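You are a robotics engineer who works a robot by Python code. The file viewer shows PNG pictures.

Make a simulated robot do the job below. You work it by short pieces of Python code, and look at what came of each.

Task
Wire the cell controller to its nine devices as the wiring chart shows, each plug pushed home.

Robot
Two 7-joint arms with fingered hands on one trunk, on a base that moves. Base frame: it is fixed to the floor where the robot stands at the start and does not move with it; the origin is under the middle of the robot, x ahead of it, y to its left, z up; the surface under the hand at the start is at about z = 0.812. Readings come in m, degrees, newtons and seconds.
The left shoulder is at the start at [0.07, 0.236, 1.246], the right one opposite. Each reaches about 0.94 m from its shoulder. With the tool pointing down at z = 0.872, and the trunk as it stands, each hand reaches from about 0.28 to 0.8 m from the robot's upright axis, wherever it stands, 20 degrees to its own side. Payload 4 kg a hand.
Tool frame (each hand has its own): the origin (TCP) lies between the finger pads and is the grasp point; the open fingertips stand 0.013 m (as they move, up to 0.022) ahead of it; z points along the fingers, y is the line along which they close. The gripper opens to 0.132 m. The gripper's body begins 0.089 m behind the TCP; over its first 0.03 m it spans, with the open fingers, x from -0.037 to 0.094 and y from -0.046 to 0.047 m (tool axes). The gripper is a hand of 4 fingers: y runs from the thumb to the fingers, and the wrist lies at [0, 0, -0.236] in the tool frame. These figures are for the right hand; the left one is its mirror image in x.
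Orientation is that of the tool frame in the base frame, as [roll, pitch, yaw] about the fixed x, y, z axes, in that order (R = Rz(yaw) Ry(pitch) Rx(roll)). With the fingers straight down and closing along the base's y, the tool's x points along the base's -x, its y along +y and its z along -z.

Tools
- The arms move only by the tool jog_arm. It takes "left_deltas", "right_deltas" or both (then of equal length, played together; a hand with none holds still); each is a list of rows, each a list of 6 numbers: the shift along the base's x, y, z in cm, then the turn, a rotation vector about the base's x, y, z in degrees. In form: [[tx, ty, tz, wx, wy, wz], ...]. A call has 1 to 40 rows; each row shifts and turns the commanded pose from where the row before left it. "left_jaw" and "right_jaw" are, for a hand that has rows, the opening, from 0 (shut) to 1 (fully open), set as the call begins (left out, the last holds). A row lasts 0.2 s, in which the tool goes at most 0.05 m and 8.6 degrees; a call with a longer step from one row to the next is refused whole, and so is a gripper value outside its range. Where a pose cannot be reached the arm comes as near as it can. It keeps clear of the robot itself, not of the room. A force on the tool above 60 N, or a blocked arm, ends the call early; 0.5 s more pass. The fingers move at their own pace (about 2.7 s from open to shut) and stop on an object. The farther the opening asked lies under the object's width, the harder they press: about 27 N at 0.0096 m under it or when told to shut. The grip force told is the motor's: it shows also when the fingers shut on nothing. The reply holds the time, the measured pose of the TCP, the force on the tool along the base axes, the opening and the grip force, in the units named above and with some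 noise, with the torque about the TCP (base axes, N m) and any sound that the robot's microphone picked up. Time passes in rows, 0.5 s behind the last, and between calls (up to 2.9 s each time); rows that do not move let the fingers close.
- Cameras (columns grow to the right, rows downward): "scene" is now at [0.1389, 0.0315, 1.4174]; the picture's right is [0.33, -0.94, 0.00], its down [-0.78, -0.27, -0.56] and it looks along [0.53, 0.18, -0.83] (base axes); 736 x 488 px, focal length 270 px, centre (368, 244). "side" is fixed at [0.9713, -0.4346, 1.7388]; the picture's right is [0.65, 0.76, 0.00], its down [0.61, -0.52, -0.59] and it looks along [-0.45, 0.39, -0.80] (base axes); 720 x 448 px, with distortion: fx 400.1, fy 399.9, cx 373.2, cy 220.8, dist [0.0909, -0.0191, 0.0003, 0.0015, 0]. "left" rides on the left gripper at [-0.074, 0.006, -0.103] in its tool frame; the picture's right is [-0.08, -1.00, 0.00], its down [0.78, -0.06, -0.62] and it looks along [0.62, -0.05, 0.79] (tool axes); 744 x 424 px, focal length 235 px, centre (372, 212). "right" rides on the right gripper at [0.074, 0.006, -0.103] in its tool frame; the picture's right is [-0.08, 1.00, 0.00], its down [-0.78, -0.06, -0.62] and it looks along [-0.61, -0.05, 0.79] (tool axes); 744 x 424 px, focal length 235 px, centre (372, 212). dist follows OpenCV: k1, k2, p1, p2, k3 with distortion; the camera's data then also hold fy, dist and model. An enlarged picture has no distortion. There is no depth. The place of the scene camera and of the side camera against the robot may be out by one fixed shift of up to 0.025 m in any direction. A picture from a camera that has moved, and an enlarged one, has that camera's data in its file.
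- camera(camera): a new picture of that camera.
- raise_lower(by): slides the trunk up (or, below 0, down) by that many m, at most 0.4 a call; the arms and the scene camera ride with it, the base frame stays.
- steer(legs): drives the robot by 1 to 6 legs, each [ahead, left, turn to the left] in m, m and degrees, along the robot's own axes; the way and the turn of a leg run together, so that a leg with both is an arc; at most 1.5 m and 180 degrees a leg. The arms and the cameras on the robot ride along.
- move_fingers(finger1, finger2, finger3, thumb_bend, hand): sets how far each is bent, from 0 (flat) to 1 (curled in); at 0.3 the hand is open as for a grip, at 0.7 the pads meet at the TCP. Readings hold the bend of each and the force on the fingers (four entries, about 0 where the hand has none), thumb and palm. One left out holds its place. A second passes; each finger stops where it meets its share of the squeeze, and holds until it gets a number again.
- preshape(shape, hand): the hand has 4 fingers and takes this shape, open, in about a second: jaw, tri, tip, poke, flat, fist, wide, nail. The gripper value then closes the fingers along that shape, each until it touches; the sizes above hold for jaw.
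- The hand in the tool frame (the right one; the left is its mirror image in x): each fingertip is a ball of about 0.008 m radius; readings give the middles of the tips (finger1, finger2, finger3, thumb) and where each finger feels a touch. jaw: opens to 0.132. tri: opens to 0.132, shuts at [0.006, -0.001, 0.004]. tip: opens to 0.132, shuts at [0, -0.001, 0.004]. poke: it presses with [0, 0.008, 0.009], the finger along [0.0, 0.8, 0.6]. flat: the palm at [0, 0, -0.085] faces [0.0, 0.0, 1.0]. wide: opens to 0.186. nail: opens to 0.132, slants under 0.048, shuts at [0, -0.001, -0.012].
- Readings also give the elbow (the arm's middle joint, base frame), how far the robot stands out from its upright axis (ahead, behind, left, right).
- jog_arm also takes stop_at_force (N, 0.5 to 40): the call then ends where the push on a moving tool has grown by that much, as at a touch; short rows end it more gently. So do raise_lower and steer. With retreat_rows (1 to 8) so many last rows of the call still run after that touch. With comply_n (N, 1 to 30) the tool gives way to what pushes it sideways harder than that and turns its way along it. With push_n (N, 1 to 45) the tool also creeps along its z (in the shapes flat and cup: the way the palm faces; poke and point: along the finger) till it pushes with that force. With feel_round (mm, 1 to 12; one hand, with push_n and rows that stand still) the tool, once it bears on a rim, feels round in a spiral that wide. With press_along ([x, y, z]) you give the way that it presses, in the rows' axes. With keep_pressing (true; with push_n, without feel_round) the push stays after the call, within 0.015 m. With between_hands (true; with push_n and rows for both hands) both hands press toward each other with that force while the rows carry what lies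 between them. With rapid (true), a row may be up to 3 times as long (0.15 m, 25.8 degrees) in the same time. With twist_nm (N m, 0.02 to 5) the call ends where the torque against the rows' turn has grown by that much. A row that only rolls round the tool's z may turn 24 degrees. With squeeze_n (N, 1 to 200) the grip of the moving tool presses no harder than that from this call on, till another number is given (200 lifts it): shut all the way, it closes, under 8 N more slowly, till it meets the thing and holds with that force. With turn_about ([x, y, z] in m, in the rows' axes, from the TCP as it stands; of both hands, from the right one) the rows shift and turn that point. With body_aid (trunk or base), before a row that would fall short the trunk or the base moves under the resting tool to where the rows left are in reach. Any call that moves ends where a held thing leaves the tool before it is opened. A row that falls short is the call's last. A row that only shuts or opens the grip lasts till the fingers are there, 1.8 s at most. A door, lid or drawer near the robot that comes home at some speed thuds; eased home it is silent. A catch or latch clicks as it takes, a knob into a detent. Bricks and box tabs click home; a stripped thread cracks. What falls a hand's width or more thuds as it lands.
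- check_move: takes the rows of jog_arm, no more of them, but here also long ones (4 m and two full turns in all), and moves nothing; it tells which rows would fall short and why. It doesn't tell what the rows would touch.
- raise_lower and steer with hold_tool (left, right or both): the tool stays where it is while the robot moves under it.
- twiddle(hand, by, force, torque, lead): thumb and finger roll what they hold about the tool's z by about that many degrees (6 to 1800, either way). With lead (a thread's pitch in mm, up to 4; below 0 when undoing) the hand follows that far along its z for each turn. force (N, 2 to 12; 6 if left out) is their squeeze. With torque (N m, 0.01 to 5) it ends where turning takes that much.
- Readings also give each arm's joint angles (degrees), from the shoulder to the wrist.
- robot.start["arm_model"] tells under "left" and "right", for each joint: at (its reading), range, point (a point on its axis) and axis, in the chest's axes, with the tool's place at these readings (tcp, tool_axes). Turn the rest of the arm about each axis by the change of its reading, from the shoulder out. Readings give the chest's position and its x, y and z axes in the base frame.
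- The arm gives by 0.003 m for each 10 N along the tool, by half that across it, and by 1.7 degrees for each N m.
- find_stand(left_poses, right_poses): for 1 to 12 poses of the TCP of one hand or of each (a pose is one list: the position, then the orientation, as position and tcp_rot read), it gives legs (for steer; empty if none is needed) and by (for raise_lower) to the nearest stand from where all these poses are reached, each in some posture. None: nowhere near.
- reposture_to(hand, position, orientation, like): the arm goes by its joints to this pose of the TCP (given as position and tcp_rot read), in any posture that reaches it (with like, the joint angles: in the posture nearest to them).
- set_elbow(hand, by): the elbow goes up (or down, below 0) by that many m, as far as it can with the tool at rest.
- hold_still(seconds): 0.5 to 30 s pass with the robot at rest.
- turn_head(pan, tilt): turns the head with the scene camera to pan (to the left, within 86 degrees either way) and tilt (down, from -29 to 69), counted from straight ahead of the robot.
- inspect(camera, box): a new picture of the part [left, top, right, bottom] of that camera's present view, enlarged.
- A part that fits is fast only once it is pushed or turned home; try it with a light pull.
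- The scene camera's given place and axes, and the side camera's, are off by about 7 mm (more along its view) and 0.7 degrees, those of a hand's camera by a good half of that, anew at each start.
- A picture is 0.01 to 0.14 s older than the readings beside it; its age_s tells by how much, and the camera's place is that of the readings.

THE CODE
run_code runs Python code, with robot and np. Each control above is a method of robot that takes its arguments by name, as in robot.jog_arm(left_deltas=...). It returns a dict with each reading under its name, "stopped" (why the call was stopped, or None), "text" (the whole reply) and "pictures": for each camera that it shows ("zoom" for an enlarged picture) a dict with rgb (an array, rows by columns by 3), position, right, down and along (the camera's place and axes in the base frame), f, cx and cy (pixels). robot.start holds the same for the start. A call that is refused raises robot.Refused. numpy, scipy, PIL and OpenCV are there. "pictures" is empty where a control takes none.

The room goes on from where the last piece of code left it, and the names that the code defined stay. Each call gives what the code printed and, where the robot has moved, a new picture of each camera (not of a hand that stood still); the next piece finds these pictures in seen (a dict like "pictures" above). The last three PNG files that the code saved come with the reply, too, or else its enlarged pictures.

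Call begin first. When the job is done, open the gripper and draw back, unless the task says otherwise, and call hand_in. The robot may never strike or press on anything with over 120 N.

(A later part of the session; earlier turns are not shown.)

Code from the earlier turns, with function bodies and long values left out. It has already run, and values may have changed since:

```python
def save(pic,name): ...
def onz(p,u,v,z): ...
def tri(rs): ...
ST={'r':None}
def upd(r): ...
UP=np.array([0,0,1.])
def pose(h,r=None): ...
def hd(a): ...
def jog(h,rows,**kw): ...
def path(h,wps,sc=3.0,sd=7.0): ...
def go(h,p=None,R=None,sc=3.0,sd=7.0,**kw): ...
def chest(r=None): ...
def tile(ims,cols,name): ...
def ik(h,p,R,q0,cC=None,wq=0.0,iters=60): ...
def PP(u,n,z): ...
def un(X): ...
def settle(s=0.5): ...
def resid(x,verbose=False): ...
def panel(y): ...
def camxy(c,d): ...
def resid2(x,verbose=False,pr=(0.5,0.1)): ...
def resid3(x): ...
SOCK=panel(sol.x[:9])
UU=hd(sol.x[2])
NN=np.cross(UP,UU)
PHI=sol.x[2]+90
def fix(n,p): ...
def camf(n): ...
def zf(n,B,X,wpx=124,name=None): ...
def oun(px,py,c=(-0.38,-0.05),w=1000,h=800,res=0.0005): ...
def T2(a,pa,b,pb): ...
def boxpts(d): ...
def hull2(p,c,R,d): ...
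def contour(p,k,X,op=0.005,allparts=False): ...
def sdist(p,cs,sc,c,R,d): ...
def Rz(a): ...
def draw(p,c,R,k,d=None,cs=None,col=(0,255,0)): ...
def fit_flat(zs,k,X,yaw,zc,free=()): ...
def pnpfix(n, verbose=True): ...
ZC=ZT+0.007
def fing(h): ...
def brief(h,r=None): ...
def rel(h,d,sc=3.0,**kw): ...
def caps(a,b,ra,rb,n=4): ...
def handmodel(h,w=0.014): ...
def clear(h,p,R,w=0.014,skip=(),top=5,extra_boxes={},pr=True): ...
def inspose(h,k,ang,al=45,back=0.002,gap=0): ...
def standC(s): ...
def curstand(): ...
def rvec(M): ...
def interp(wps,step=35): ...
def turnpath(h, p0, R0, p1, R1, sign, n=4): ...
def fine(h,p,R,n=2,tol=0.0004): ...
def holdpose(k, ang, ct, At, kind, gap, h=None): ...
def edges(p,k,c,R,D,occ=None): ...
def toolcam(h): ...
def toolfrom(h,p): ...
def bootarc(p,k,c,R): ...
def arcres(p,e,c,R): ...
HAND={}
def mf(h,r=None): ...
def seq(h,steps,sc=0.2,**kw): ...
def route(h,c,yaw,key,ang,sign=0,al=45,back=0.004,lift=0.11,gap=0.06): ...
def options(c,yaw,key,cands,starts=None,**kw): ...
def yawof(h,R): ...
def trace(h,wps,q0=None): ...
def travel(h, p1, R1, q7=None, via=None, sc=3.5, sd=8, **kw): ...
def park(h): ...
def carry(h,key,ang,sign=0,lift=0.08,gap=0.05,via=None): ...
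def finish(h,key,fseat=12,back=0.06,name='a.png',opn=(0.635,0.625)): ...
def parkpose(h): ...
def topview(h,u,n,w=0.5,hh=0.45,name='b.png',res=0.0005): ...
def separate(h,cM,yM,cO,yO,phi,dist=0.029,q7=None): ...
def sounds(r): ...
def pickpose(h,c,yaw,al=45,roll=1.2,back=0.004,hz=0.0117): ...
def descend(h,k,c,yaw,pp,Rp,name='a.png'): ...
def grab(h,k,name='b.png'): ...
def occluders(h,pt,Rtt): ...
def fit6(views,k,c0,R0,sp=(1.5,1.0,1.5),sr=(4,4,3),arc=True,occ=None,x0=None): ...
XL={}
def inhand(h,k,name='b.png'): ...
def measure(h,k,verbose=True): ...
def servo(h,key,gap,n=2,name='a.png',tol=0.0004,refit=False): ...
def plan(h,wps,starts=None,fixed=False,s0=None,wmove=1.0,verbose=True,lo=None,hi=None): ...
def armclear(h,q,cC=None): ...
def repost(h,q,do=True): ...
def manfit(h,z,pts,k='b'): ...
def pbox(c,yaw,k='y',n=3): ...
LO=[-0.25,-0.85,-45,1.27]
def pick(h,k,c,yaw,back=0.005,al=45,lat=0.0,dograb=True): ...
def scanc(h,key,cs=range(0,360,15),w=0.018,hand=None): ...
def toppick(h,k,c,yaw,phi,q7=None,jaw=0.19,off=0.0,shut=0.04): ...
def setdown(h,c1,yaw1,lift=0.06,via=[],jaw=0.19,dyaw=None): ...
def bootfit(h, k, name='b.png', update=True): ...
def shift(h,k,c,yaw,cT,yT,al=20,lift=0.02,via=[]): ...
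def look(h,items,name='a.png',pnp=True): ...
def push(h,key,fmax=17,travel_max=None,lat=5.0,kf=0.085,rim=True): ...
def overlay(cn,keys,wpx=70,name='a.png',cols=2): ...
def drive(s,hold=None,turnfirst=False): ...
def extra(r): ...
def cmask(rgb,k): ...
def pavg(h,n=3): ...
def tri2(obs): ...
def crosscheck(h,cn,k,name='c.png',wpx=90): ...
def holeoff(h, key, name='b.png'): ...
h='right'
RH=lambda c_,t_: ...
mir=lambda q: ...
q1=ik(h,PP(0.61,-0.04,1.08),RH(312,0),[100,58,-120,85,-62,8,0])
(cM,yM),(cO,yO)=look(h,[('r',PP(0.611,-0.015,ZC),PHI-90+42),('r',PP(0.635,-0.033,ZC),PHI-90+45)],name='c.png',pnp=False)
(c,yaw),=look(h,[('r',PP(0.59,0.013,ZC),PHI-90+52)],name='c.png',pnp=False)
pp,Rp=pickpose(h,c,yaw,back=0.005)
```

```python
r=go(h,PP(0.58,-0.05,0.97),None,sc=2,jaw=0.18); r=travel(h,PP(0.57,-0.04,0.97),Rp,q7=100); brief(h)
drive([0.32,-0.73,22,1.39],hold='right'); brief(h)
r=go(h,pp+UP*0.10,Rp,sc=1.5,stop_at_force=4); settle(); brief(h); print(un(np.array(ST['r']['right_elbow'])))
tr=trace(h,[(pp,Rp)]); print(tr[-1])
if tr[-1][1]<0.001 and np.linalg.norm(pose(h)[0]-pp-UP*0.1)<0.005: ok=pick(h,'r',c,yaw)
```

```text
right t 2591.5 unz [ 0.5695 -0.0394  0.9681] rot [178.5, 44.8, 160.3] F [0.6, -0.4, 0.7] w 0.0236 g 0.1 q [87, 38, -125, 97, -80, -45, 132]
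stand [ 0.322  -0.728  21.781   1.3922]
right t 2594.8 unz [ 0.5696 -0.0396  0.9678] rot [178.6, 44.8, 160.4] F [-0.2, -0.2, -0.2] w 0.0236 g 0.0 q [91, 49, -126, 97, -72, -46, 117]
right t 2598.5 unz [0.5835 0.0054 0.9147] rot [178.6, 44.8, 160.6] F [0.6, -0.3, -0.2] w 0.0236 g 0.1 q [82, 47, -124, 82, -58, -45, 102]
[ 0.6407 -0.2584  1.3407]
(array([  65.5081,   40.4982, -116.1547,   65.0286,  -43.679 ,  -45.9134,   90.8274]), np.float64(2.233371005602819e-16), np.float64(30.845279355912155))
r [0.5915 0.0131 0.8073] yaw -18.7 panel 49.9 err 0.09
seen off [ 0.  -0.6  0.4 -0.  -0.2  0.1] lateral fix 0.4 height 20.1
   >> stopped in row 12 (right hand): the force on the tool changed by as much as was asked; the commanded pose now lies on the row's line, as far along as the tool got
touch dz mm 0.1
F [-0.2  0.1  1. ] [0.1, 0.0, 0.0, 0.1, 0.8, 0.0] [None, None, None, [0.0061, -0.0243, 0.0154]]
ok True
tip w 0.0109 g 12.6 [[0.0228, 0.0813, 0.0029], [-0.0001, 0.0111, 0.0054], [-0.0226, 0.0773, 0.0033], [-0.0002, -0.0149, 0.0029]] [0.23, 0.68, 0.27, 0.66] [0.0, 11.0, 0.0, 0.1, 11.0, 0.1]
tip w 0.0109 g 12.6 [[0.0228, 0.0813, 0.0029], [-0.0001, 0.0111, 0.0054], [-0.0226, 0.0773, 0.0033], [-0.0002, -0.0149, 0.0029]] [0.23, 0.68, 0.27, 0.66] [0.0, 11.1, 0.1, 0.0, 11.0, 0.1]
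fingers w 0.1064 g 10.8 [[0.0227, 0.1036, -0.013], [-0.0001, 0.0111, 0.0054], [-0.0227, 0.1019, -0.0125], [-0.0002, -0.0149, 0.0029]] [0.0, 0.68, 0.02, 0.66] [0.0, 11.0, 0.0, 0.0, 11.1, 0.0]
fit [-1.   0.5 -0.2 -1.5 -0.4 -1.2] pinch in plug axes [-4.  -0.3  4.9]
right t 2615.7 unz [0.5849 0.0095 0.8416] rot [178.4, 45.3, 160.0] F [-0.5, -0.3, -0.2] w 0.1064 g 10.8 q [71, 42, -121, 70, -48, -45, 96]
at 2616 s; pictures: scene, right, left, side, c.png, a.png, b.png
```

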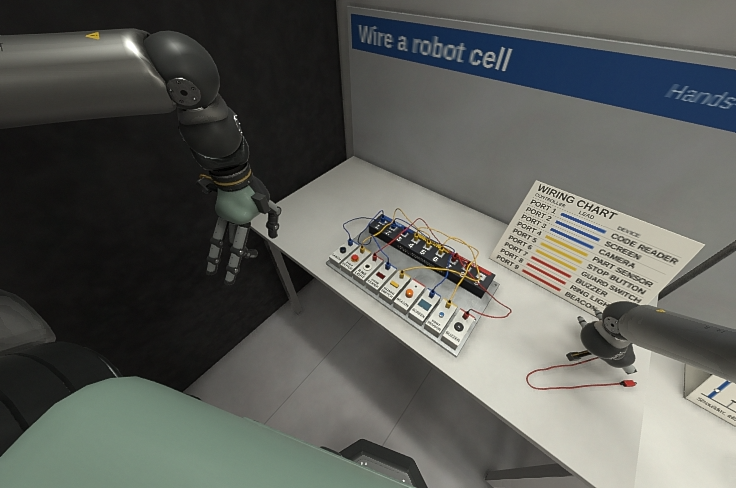

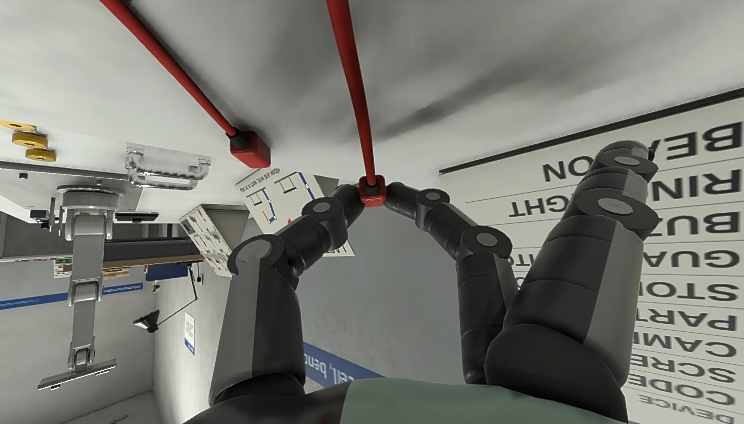

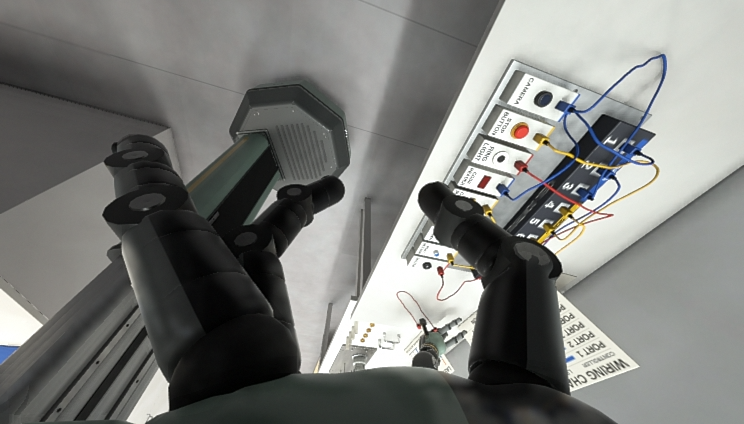

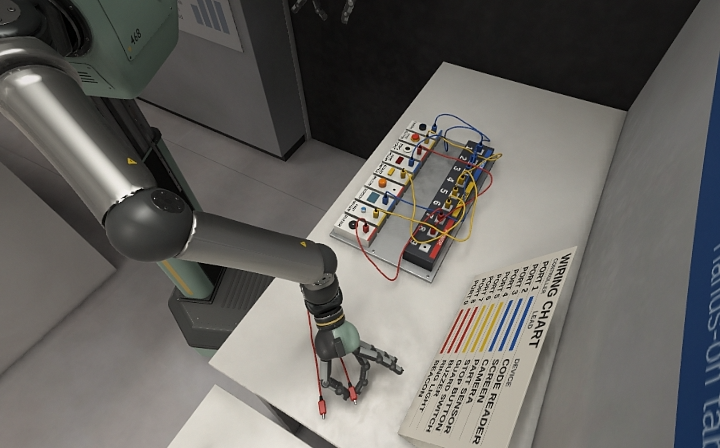

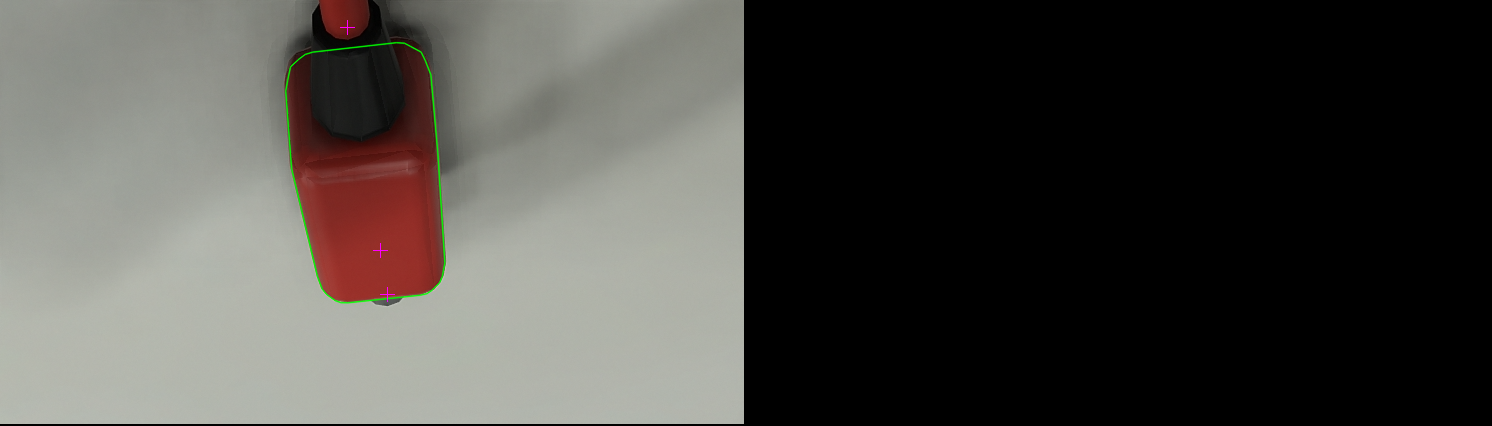

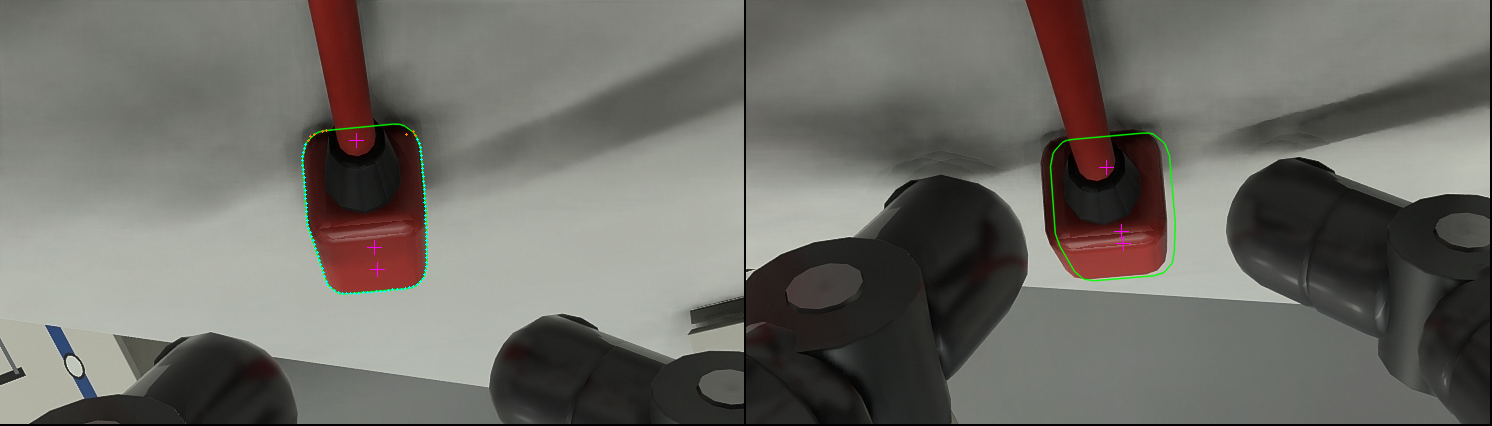

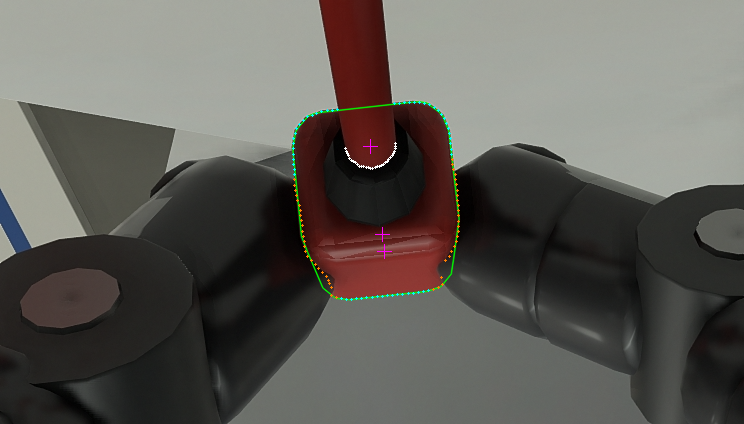

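```python
p0,R0=pose(h); q=ST['r']['right_joint angles']
W=[(PP(0.565,-0.02,0.94),R0),(PP(0.48,-0.06,1.0),RH(280,-25)),(PP(0.40,-0.05,1.03),RH(340,0)),(PP(0.33,-0.04,1.03),RH(40,25)),(PP(0.28,-0.02,1.0),RH(100,45))]
c_,C_=chest()
for (qq,e,m),(p_,R_) in zip(trace(h,W),interp([pose(h)]+W,20)): print(qq.round(),round(e,4),round(m),'%s %.3f'%(lambda o:(o[1]+'/'+o[2],o[0]))(clear(h,p_,R_,0.014,pr=False,skip=('table',))[0]))
plan(h,W[2:],starts=[[90,50,-120,80,-60,10,-30]],lo=LO)
```

```text
[  69.   43. -116.   69.  -48.  -47.   92.] 0.0 31 chart/outer 0.041
[  75.   50. -106.   88.  -72.  -54.  105.] 0.0 12 chart/outer 0.078
[  79.   58. -107.  100.  -62.  -49.   83.] 0.0 22 chart/outer 0.115
[  82.   65. -105.  106.  -57.  -39.   62.] 0.0 27 chart/outer 0.158
[  84.   67. -102.  107.  -57.  -26.   45.] 0.0 27 tail_d9/outer 0.183
[  87.   63. -101.  101.  -61.  -17.   31.] 0.0 23 tail_d9/outer 0.177
[  90.   57. -103.   94.  -66.   -8.   18.] 0.0 18 tail_d9/outer 0.170
[  94.   49. -107.   86.  -70.    1.    3.] 0.0 14 tail_d9/outer 0.167
[  98.   40. -114.   77.  -73.   10.  -11.] 0.0 11 chart2/thumb 0.163
[ 101.   32. -121.   75.  -73.   11.  -21.] 0.0 11 chart2/thumb 0.160
[ 102.   25. -126.   74.  -73.   10.  -30.] 0.0 11 chart2/thumb 0.160
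[ 103.   19. -130.   74.  -72.    8.  -40.] 0.0 12 chart2/thumb 0.165
[ 104.   14. -133.   75.  -72.    4.  -49.] 0.0 12 chart2/thumb 0.173
[ 104.   15. -133.   83.  -68.   -8.  -56.] 0.0 14 ctrl/ttip 0.167
[ 103.   19. -132.   89.  -63.  -21.  -66.] 0.0 15 ctrl/ttip 0.155
[ 100.   24. -131.   95.  -56.  -34.  -82.] 0.0 16 ctrl/ttip 0.144
[  98.   30. -131.   98.  -41.  -42. -106.] 0.0 16 tail_p8/ttip 0.130
right cost 1.9 stand [ 0.15 -0.81 23.1   1.45] margin 18 q0 [91, 43, -125, 45, -65, 23, -40] qN [82, 57, -122, 87, -15, -31, -148]
at 2616 s; pictures: none, as the robot has not moved
```

```python
r=jog(h,path(h,W,sc=1.2,sd=4.5)); settle(1); brief(h)
XL[h]=None; m_=measure(h,'r'); print(m_[4].round(2)); bootfit(h,'r')
B1=camf(h); z1=zf(h,B1,SOCK['p9']+UP*0.02,260); save(z1,'a.png')
B2=camf('scene'); z2=zf('scene',B2,SOCK['p9']+UP*0.02,90); save(z2,'c.png')
scanc(h,'p9',range(85,150,5))
```

```text
right t 2631.1 unz [ 0.2796 -0.0202  1.002 ] rot [-179.8, -45.0, 30.8] F [-0.5, 0.0, -1.3] w 0.1064 g 10.9 q [96, 33, -126, 99, -43, -44, -108]
pnp right 1 shift(u,n,z) mm [ 0.05  0.34 -0.19] rot [-0.   -0.02 -0.01]
[-0.27 -0.05  0.05  0.   -2.08 -0.91]
boot [-0.13  0.06  0.   -0.5  -0.3   0.21] axis [-0.741 -0.03   0.671] n 67
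p9 85:plug_p8/thumb 4 | 90:ctrl/ttip 7 | 95:ctrl/ttip 7 | 100:ctrl/ttip 7 | 105:ctrl/ttip 7 | 110:ctrl/ttip 7 | 115:ctrl/ttip 7 | 120:ctrl/ttip 7 | 125:ctrl/ttip 7 | 130:ctrl/ttip 7 | 135:ctrl/ttip 7 | 140:ctrl/ttip 7 | 145:ctrl/ttip 7
at 2631 s; pictures: scene, right, side, b.png, a.png, c.png
```

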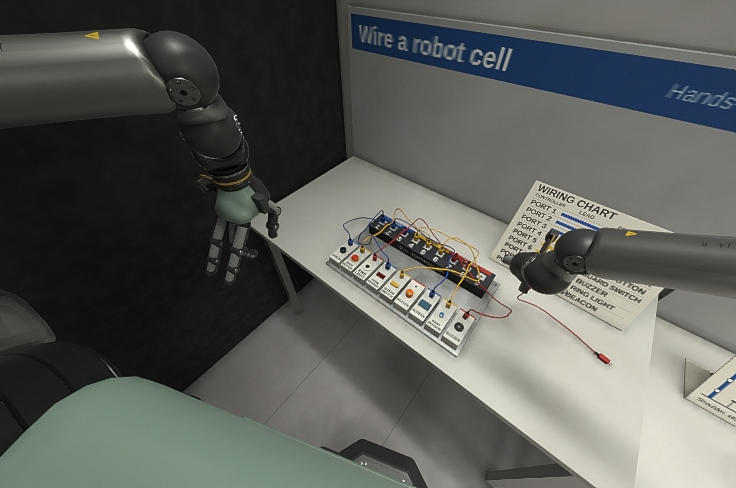

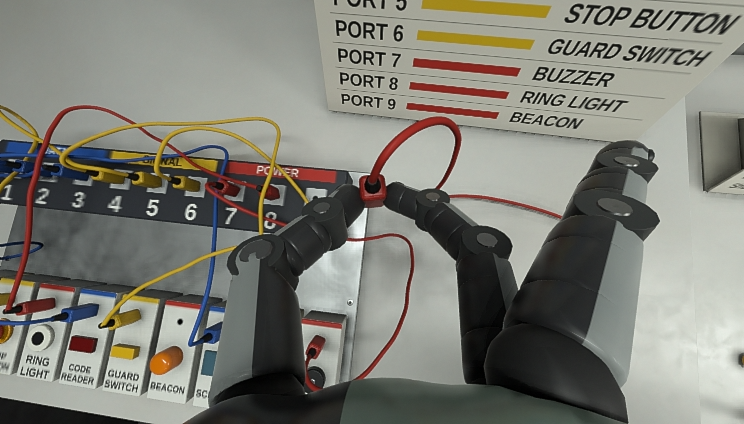

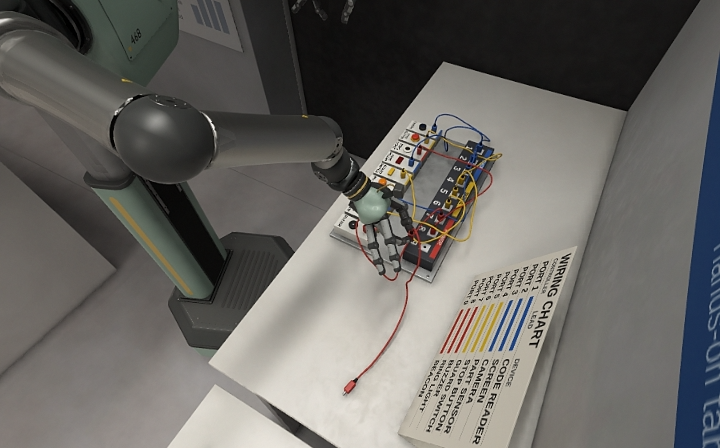

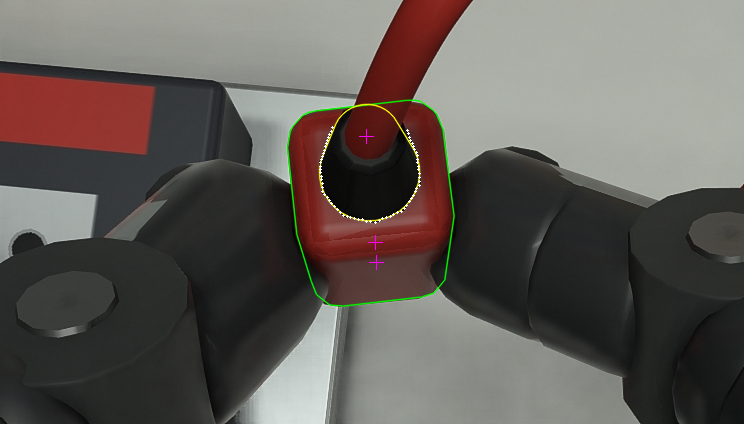

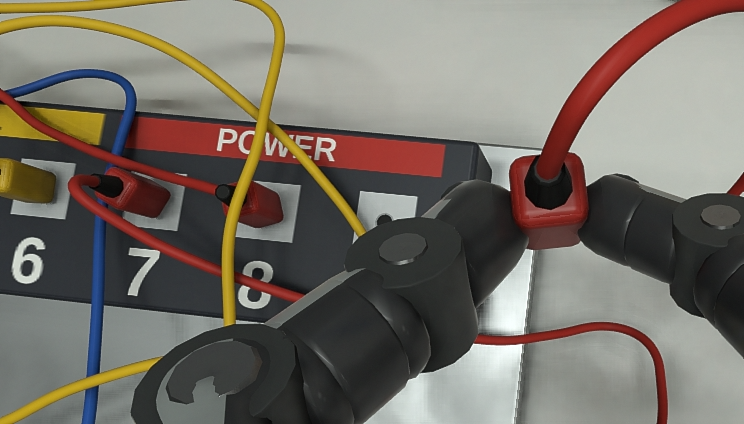

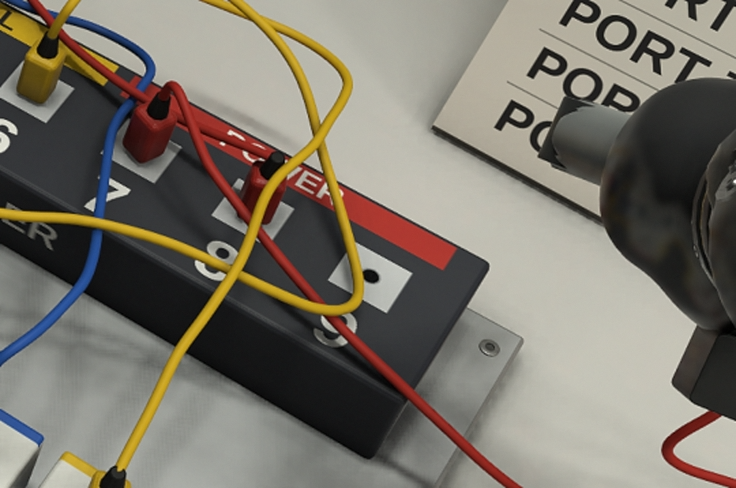

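```python
def rays(z,P): 
    P=np.array(P,float); d=z['along']+((P[:,0]-z['cx'])/z['f'])[:,None]*z['right']+((P[:,1]-z['cy'])/z['f'])[:,None]*z['down']; return d/np.linalg.norm(d,axis=1)[:,None]
def curve3(zA,PA,zB,PB):
    PB=np.array(PB,float); t=np.linspace(0,len(PB)-1,200); PBi=np.stack([np.interp(t,range(len(PB)),PB[:,i]) for i in (0,1)],1); DB=rays(zB,PBi)
    for d in rays(zA,PA):
        best=min((tri([(zA['position'],d),(zB['position'],e)]) for e in DB),key=lambda r:r[1][0]); print(un(best[0]).round(3),round(best[1][0]*1000,1))
print('yellow A'); curve3(z1,[(200,68),(240,100),(275,133),(300,165),(330,200),(358,233)],z2,[(235,0),(280,50),(308,100),(322,150),(338,200),(352,255),(358,295),(340,310),(300,300),(240,272)])
print('red p7'); curve3(z1,[(160,243),(200,262),(240,278),(300,297),(480,340),(540,335)],z2,[(195,130),(225,190),(260,240),(320,300),(400,385),(515,485)])
print('yellow B'); curve3(z1,[(277,50),(262,125),(245,185),(232,240),(228,300)],z2,[(345,70),(335,115),(310,150),(272,185),(245,255),(185,345),(125,460)])
```

```text
yellow A
[0.138 0.042 0.901] 0.1
[0.153 0.033 0.897] 0.2
[0.164 0.024 0.889] 0.1
[0.174 0.013 0.886] 0.2
[0.185 0.002 0.882] 0.1
[ 0.178 -0.002  0.827] 0.1
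red p7
[ 0.135 -0.022  0.902] 0.1
[ 0.146 -0.027  0.895] 0.1
[ 0.159 -0.031  0.889] 0.1
[ 0.18  -0.036  0.883] 0.1
[ 0.245 -0.044  0.861] 0.0
[ 0.267 -0.039  0.848] 0.3
yellow B
[0.158 0.057 0.888] 0.1
[0.164 0.023 0.901] 0.1
[0.165 0.    0.906] 0.0
[ 0.161 -0.019  0.902] 0.1
[ 0.164 -0.04   0.904] 0.1
at 2631 s; pictures: none, as the robot has not moved
```

```python
drive([0.39,-0.76,21.8,1.31],hold='right'); brief(h)
p9,R9=holdpose('p9',106,*HAND[h],'r',0.0,h)
print([(round(e,4),m.round()) for qq,e,m in trace(h,[(p9+UP*0.03+UU*0.045,R9),(p9,R9)])]); clear(h,p9,R9,0.018,skip=('p9',),top=5)
r=go(h,p9+UP*0.07+UU*0.045+NN*0.008,R9,sc=1.2,sd=3); r=go(h,p9+UP*0.0155+UU*0.045+NN*0.008,R9,sc=0.6,sd=3,stop_at_force=3); settle(1); brief(h)
bootfit(h,'r'); B=camf(h); save(zf(h,B,SOCK['p9']+UP*0.02,260),'a.png')
p_,R_=pavg(h); a=R_@HAND[h][1][:,0]; print('tilt',np.degrees([a@UU,a@NN]).round(1),'tip',un(p_+R_@HAND[h][0]+a*(0.013+0.01)))
```

```text
stand [ 0.3912 -0.759  21.7729  1.3106]
right t 2635.1 unz [ 0.2796 -0.0207  1.0032] rot [-179.8, -45.0, 30.8] F [0.0, -0.3, -0.1] w 0.1064 g 11.2 q [100, 25, -118, 90, -55, -35, -105]
[(np.float64(0.0), np.float64(28.0)), (np.float64(0.0), np.float64(27.0)), (np.float64(0.0), np.float64(29.0))]
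clear: ctrl/ttip 6.7, ctrl/ftip 8.2, plug_p8/ttip 15.8, plug_p8/thumb 16.8, ctrl/thumb 16.9
right t 2640.8 unz [0.2485 0.0003 0.89  ] rot [176.8, -47.8, 41.2] F [0.3, -0.4, 0.5] w 0.1064 g 10.1 q [87, 20, -123, 76, -32, -38, -126]
boot [-0.33 -0.2   0.1  -0.06 -0.02 -0.73] axis [-0.741 -0.043  0.67 ] n 67
tilt [-0.3 -0.1] tip [0.2451 0.0075 0.8613]
at 2642 s; pictures: scene, right, left, side, b.png, a.png
```

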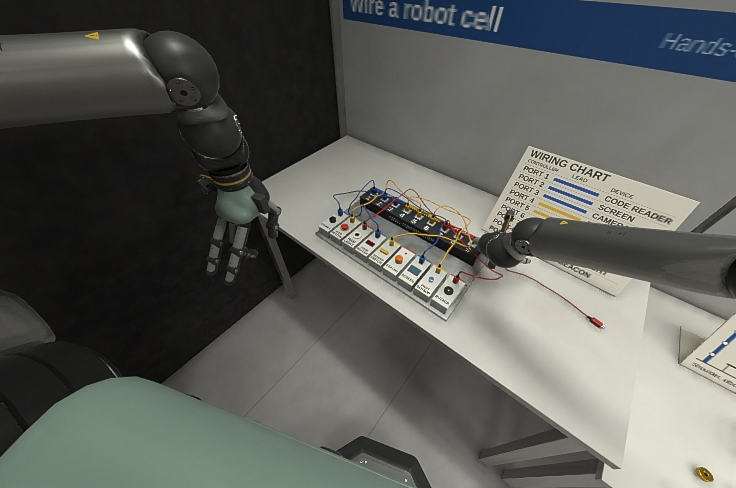

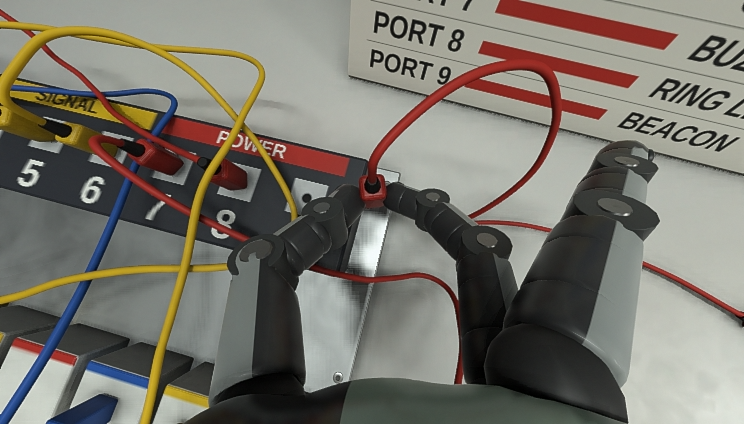

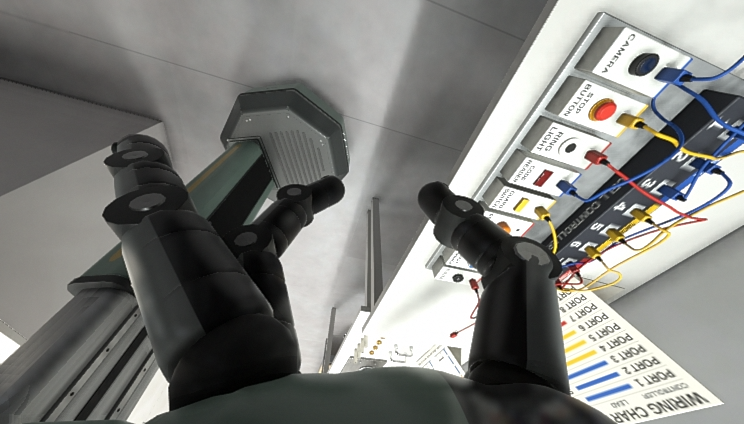

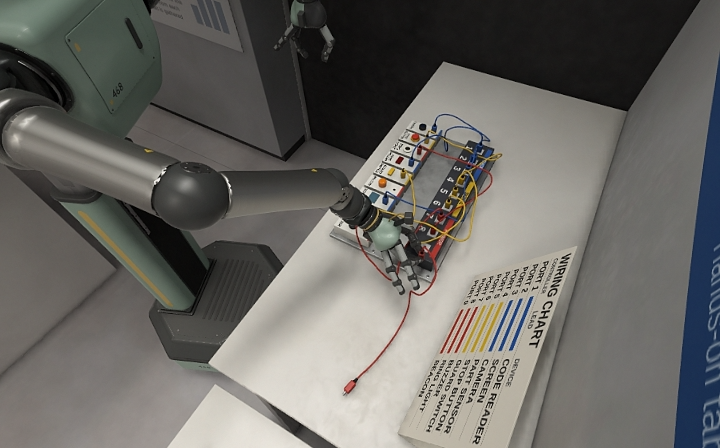

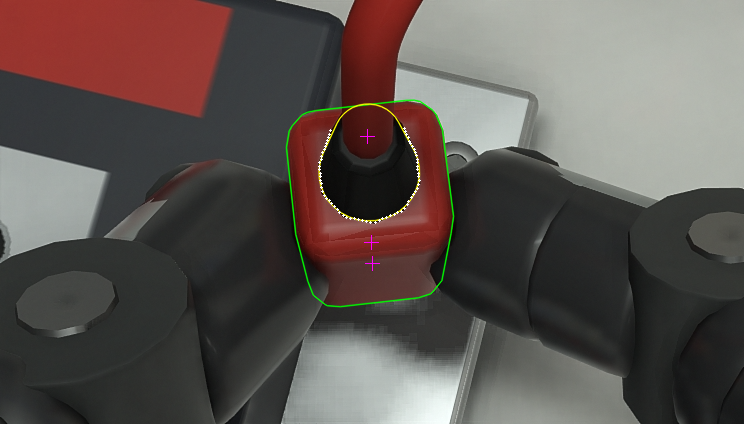

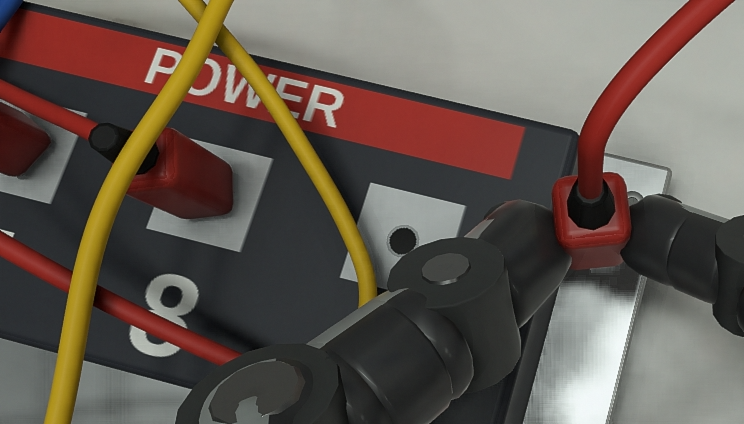

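```python
p9,R9=holdpose('p9',106,*HAND[h],'r',0.0,h)
r=rel(h,UP*0.001)
r=go(h,p9+UP*0.0155-UU*0.006,R9,sc=0.4,sd=3,stop_at_force=3); r=go(h,p9+UP*0.015,R9,sc=0.3,sd=3,stop_at_force=3); settle(1); brief(h); print(mf(h).round(1))
bootfit(h,'r',name='a.png'); z_,X_=holeoff(h,'p9','b.png')
B2=camf('side'); save(zf('side',B2,SOCK['p9']+UP*0.02,90),'c.png')
```

```text
right t 2647.9 unz [ 0.2043 -0.0082  0.8919] rot [176.1, -47.8, 42.5] F [-0.2, 1.7, -0.2] w 0.1064 g 10.8 q [86, 14, -120, 71, -36, -37, -125]
[ 0.1  0.2 -0.1]
boot [-0.26  0.14  0.04  0.04  0.06  0.62] axis [-0.74  -0.032  0.672] n 67
axis at socket plane (no pnp) mm [ 1.29 -0.49  0.  ]
at 2648 s; pictures: scene, right, side, a.png, b.png, c.png
```

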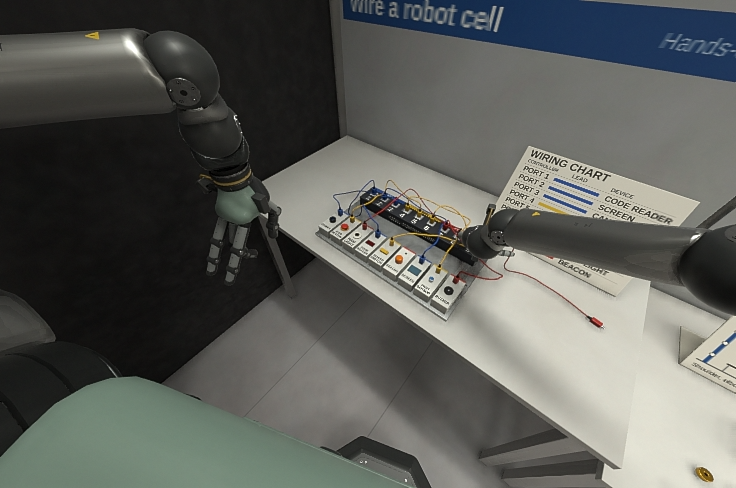

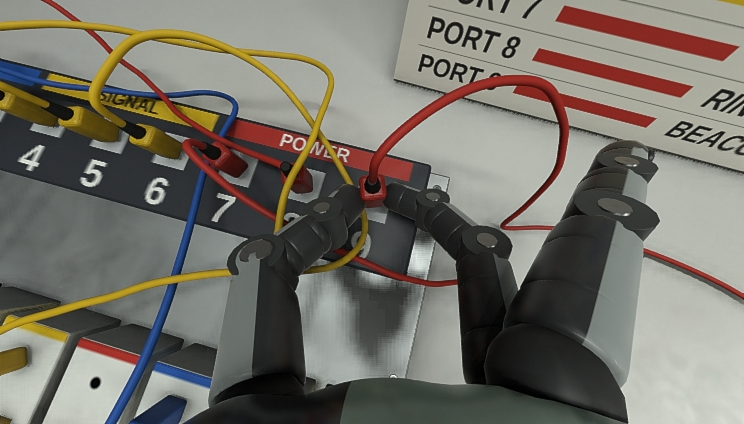

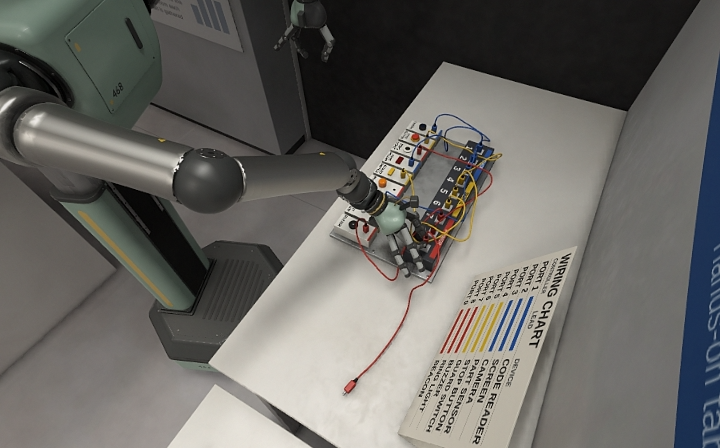

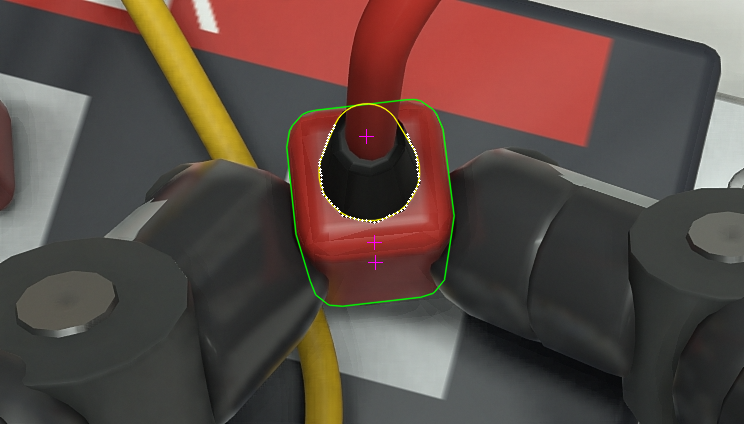

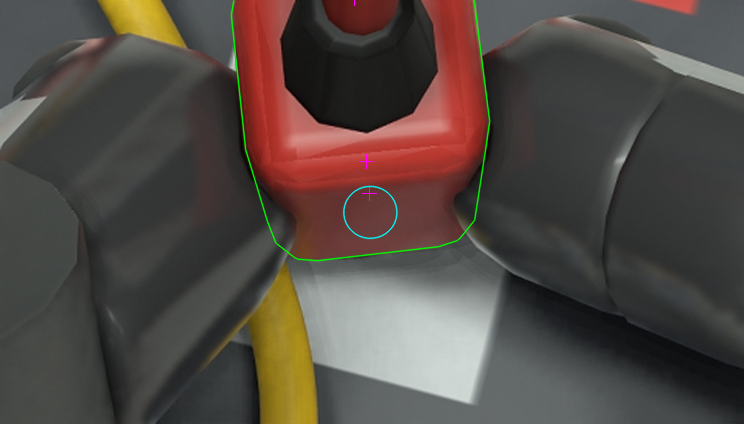

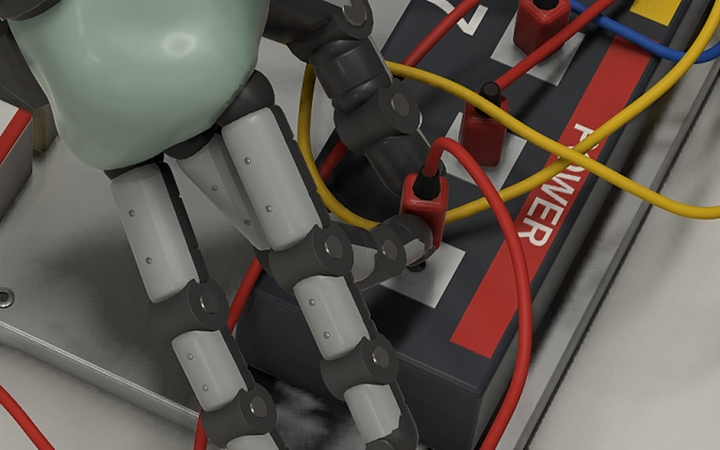

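```python
zs=SOCK['p9'][2]; A_=onz(z_,473,404,zs); H_=A_-UU*0.01235+NN*0.01235; d=(H_-X_)*[1,1,0]; print((un(H_)-un(X_))*1000)
r=rel(h,d-UP*0.001,sc=0.2); settle(); z_,X_=holeoff(h,'p9','b.png')
```

```text
[-1.272   0.2873  0.    ]
axis at socket plane (no pnp) mm [ 0.35 -0.05  0.  ]
at 2649 s; pictures: scene, side, b.png
```

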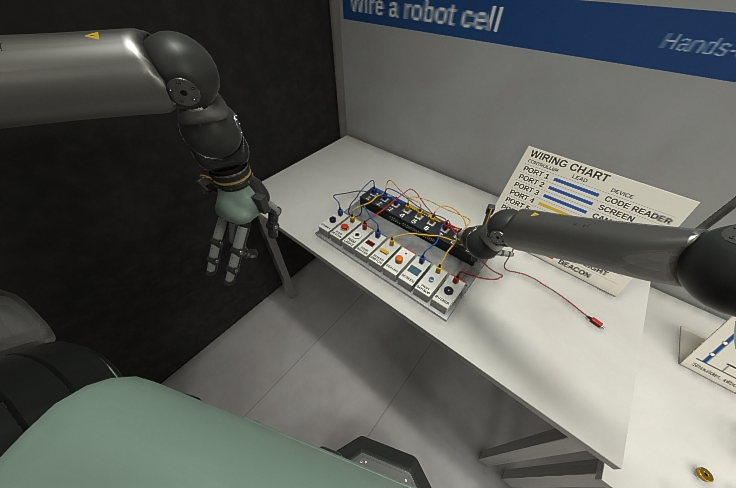

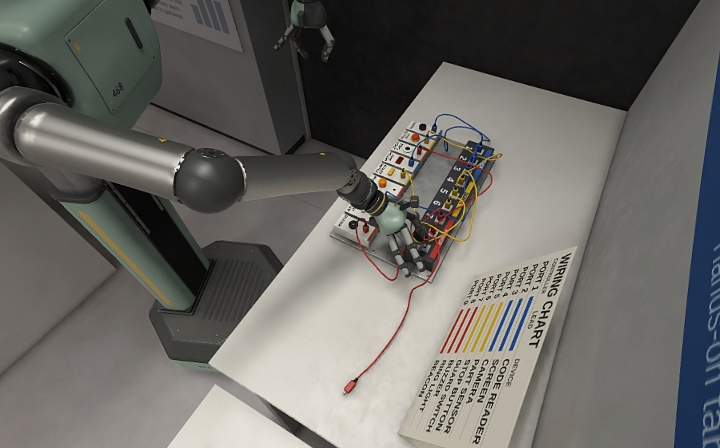

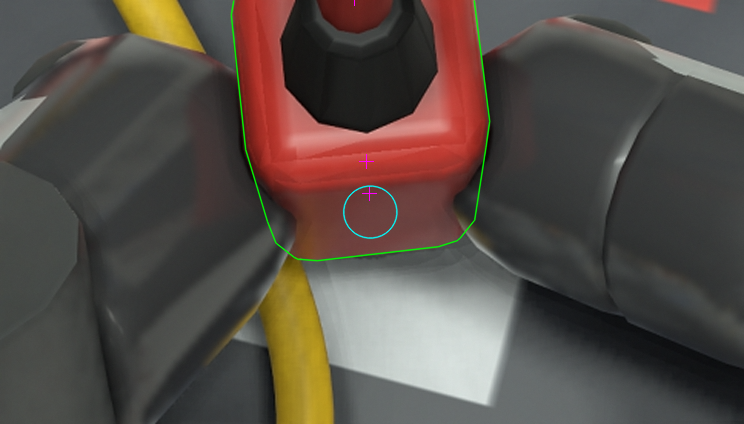

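```python
B=camf(h); zA=zf(h,B,SOCK['p9']+UP*0.015,200)
r=rel(h,UU*0.035+UP*0.002,sc=0.4,stop_at_force=3); settle(1)
B=camf(h); zB=zf(h,B,SOCK['p9']+UP*0.015,200)
r=rel(h,UU*0.03+UP*0.03,sc=0.6,stop_at_force=3); settle(1)
ap_,_=pnpfix(h); B=ap_(camf(h)); zC=ap_(zf(h,B,SOCK['p9']+UP*0.015-NN*0.01,160))
aps,_=pnpfix('scene'); B=aps(camf('scene')); zS=aps(zf('scene',B,SOCK['p9']+UP*0.015-NN*0.01,70))
tile([zA['rgb'],zB['rgb']],2,'a.png'); save(zC,'b.png'); save(zS,'c.png')
```

```text
pnp right 1 shift(u,n,z) mm [-0.26  0.73  0.22] rot [ 0.01 -0.01 -0.01]
pnp scene 2 shift(u,n,z) mm [-1.84 -1.85  0.78] rot [0.13 0.1  0.12]
at 2655 s; pictures: scene, right, side, a.png, b.png, c.png
```

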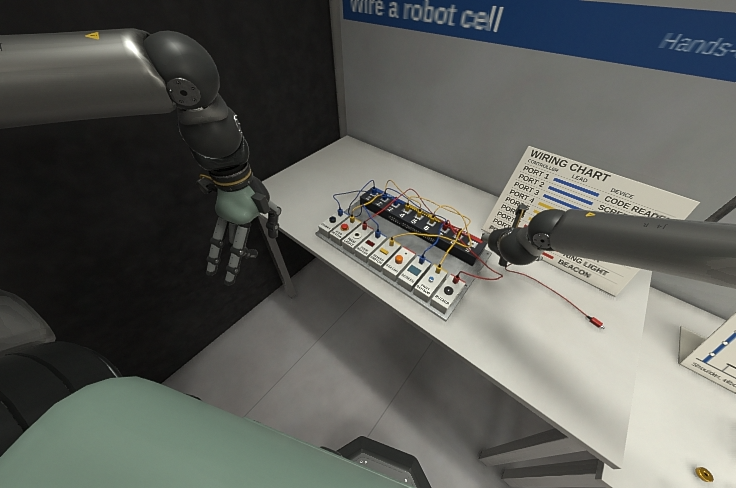

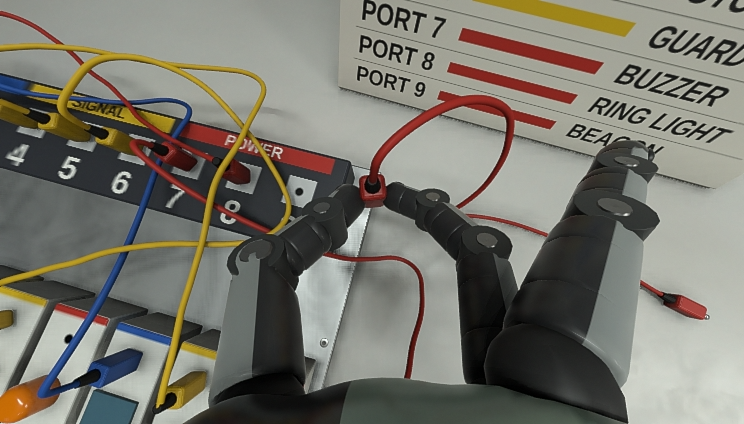

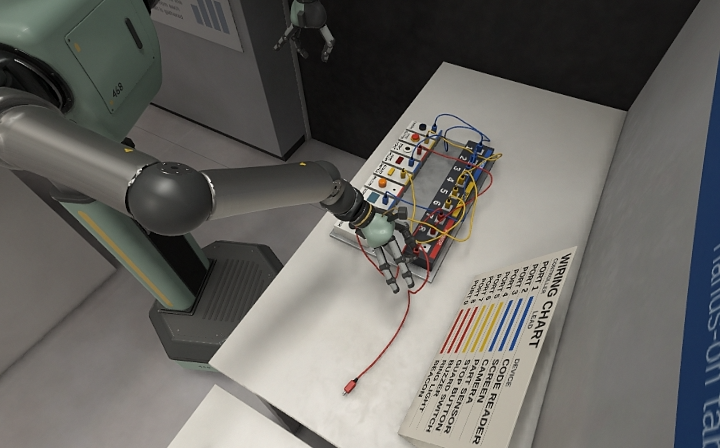

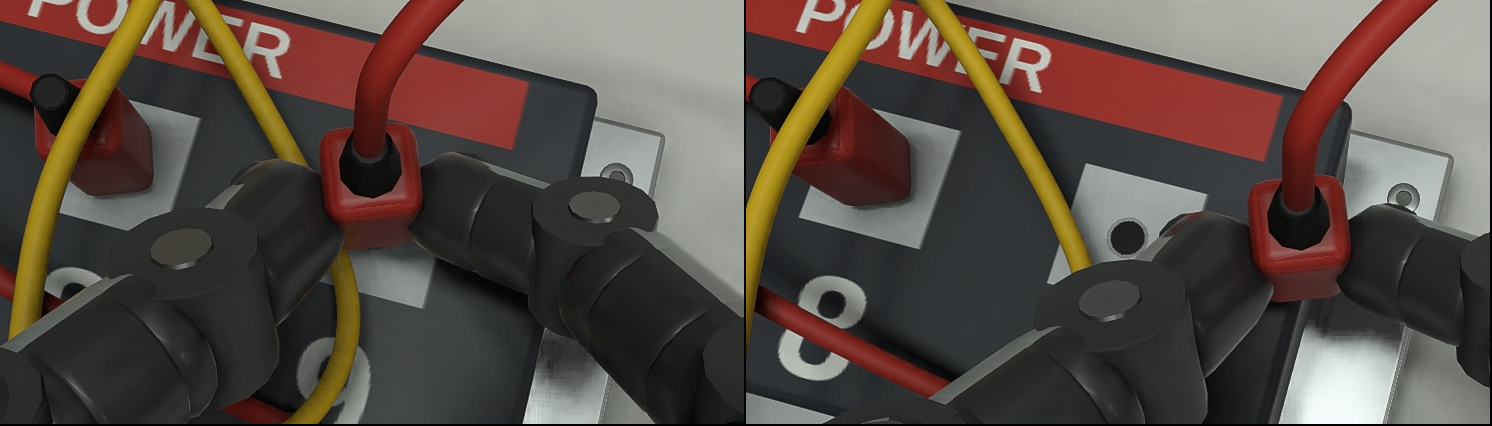

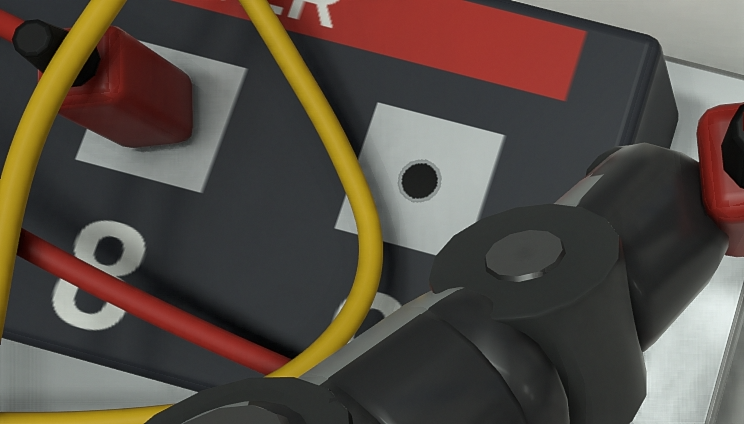

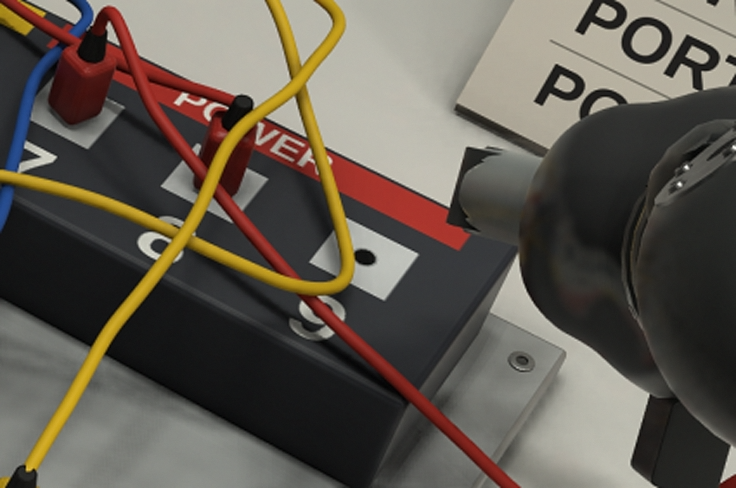

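```python
PC=[(255,5),(290,65),(330,130),(350,170),(368,225),(370,260),(362,295),(335,335),(290,365)]
print('C-S'); curve3(zC,PC,zS,[(275,10),(300,95),(320,160),(337,215),(347,255),(345,275),(335,286),(315,288),(290,283),(240,265),(190,242)])
print('A-C'); curve3(zA,[(215,25),(255,95),(295,158),(337,258),(346,300),(347,345),(335,385),(305,415)],zC,[(225,-40)]+PC+[(230,395)])
print('B-C'); curve3(zB,[(935-746,5),(985-746,90),(1040-746,180),(1078-746,262)],zC,[(225,-40)]+PC)
```

```text
C-S
[0.169 0.019 0.873] 0.2
[0.177 0.012 0.871] 0.0
[0.186 0.003 0.868] 0.1
[0.174 0.004 0.828] 0.0
[ 0.197 -0.011  0.866] 0.0
[ 0.199 -0.017  0.866] 0.0
[ 0.2   -0.023  0.865] 0.0
[ 0.2   -0.031  0.871] 0.0
[ 0.202 -0.037  0.889] 0.0
A-C
[0.166 0.023 0.878] 0.1
[0.175 0.014 0.874] 0.0
[0.185 0.005 0.873] 0.0
[ 0.196 -0.009  0.868] 0.1
[ 0.199 -0.015  0.867] 0.0
[ 0.202 -0.023  0.87 ] 0.0
[ 0.202 -0.03   0.875] 0.1
[ 0.199 -0.036  0.877] 0.0
B-C
[0.158 0.028 0.871] 1.8
[0.161 0.022 0.853] 0.0
[0.177 0.007 0.851] 0.1
[ 0.19  -0.007  0.853] 0.1
at 2655 s; pictures: none, as the robot has not moved
```

```python
bootfit(h,'r',name='a.png')
p9,R9=holdpose('p9',127,*HAND[h],'r',0.0,h); dv=hd(PHI-90+218)
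print([(round(e,4),m.round()) for qq,e,m in trace(h,[(p9+UP*0.03-dv*0.03,R9),(p9+UP*0.013+dv*0.022,R9),(p9,R9)])])
for P in (p9+UP*0.013-dv*0.03,p9+UP*0.013+dv*0.022,p9): clear(h,P,R9,0.018,skip=('p9',),top=4)
r=go(h,p9+UP*0.04-dv*0.03,R9,sc=0.8,sd=3,stop_at_force=3); r=go(h,p9+UP*0.0135-dv*0.025,R9,sc=0.4,sd=3,stop_at_force=3); settle()
p_,R_=pavg(h); a=R_@HAND[h][1][:,0]; print('tip',un(p_+R_@HAND[h][0]+a*(0.013+0.01)))
r=rel(h,dv*0.047,sc=0.3,stop_at_force=3); settle(1.5); print(mf(h).round(1)); B=camf(h); zA=zf(h,B,SOCK['p9']+UP*0.015,200)
r=go(h,p9+UP*0.0135,R9,sc=0.3,sd=3,stop_at_force=3); settle(1); B=camf(h); zB=zf(h,B,SOCK['p9']+UP*0.015,200); tile([zA['rgb'],zB['rgb']],2,'c.png')
bootfit(h,'r',name='a.png'); z_,X_=holeoff(h,'p9','b.png')
```

```text
boot [ 0.09  0.07 -0.05  0.03  0.24  0.31] axis [-0.737 -0.027  0.675] n 69
[(np.float64(0.0), np.float64(28.0)), (np.float64(0.0), np.float64(25.0)), (np.float64(0.0), np.float64(21.0)), (np.float64(0.0), np.float64(22.0)), (np.float64(0.0), np.float64(20.0))]
clear: ctrl/ttip 19.3, ctrl/ftip 21.0, ctrl/thumb 29.6, ctrl/fing 36.8
clear: plug_p8/ttip 15.7, ctrl/ttip 19.3, ctrl/ftip 20.7, tail_p8/ttip 21.2
clear: ctrl/ttip 6.3, ctrl/ftip 7.7, ctrl/thumb 16.6, ctrl/fing 17.1
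tip [0.2185 0.0153 0.8599]
[ 0.4  0.1 -0.2]
boot [-0.1  -0.05  0.06  0.67 -0.29 -0.32] axis [-0.741 -0.032  0.671] n 66
axis at socket plane (no pnp) mm [ 1.77 -1.03  0.  ]
at 2670 s; pictures: scene, right, side, c.png, a.png, b.png
```

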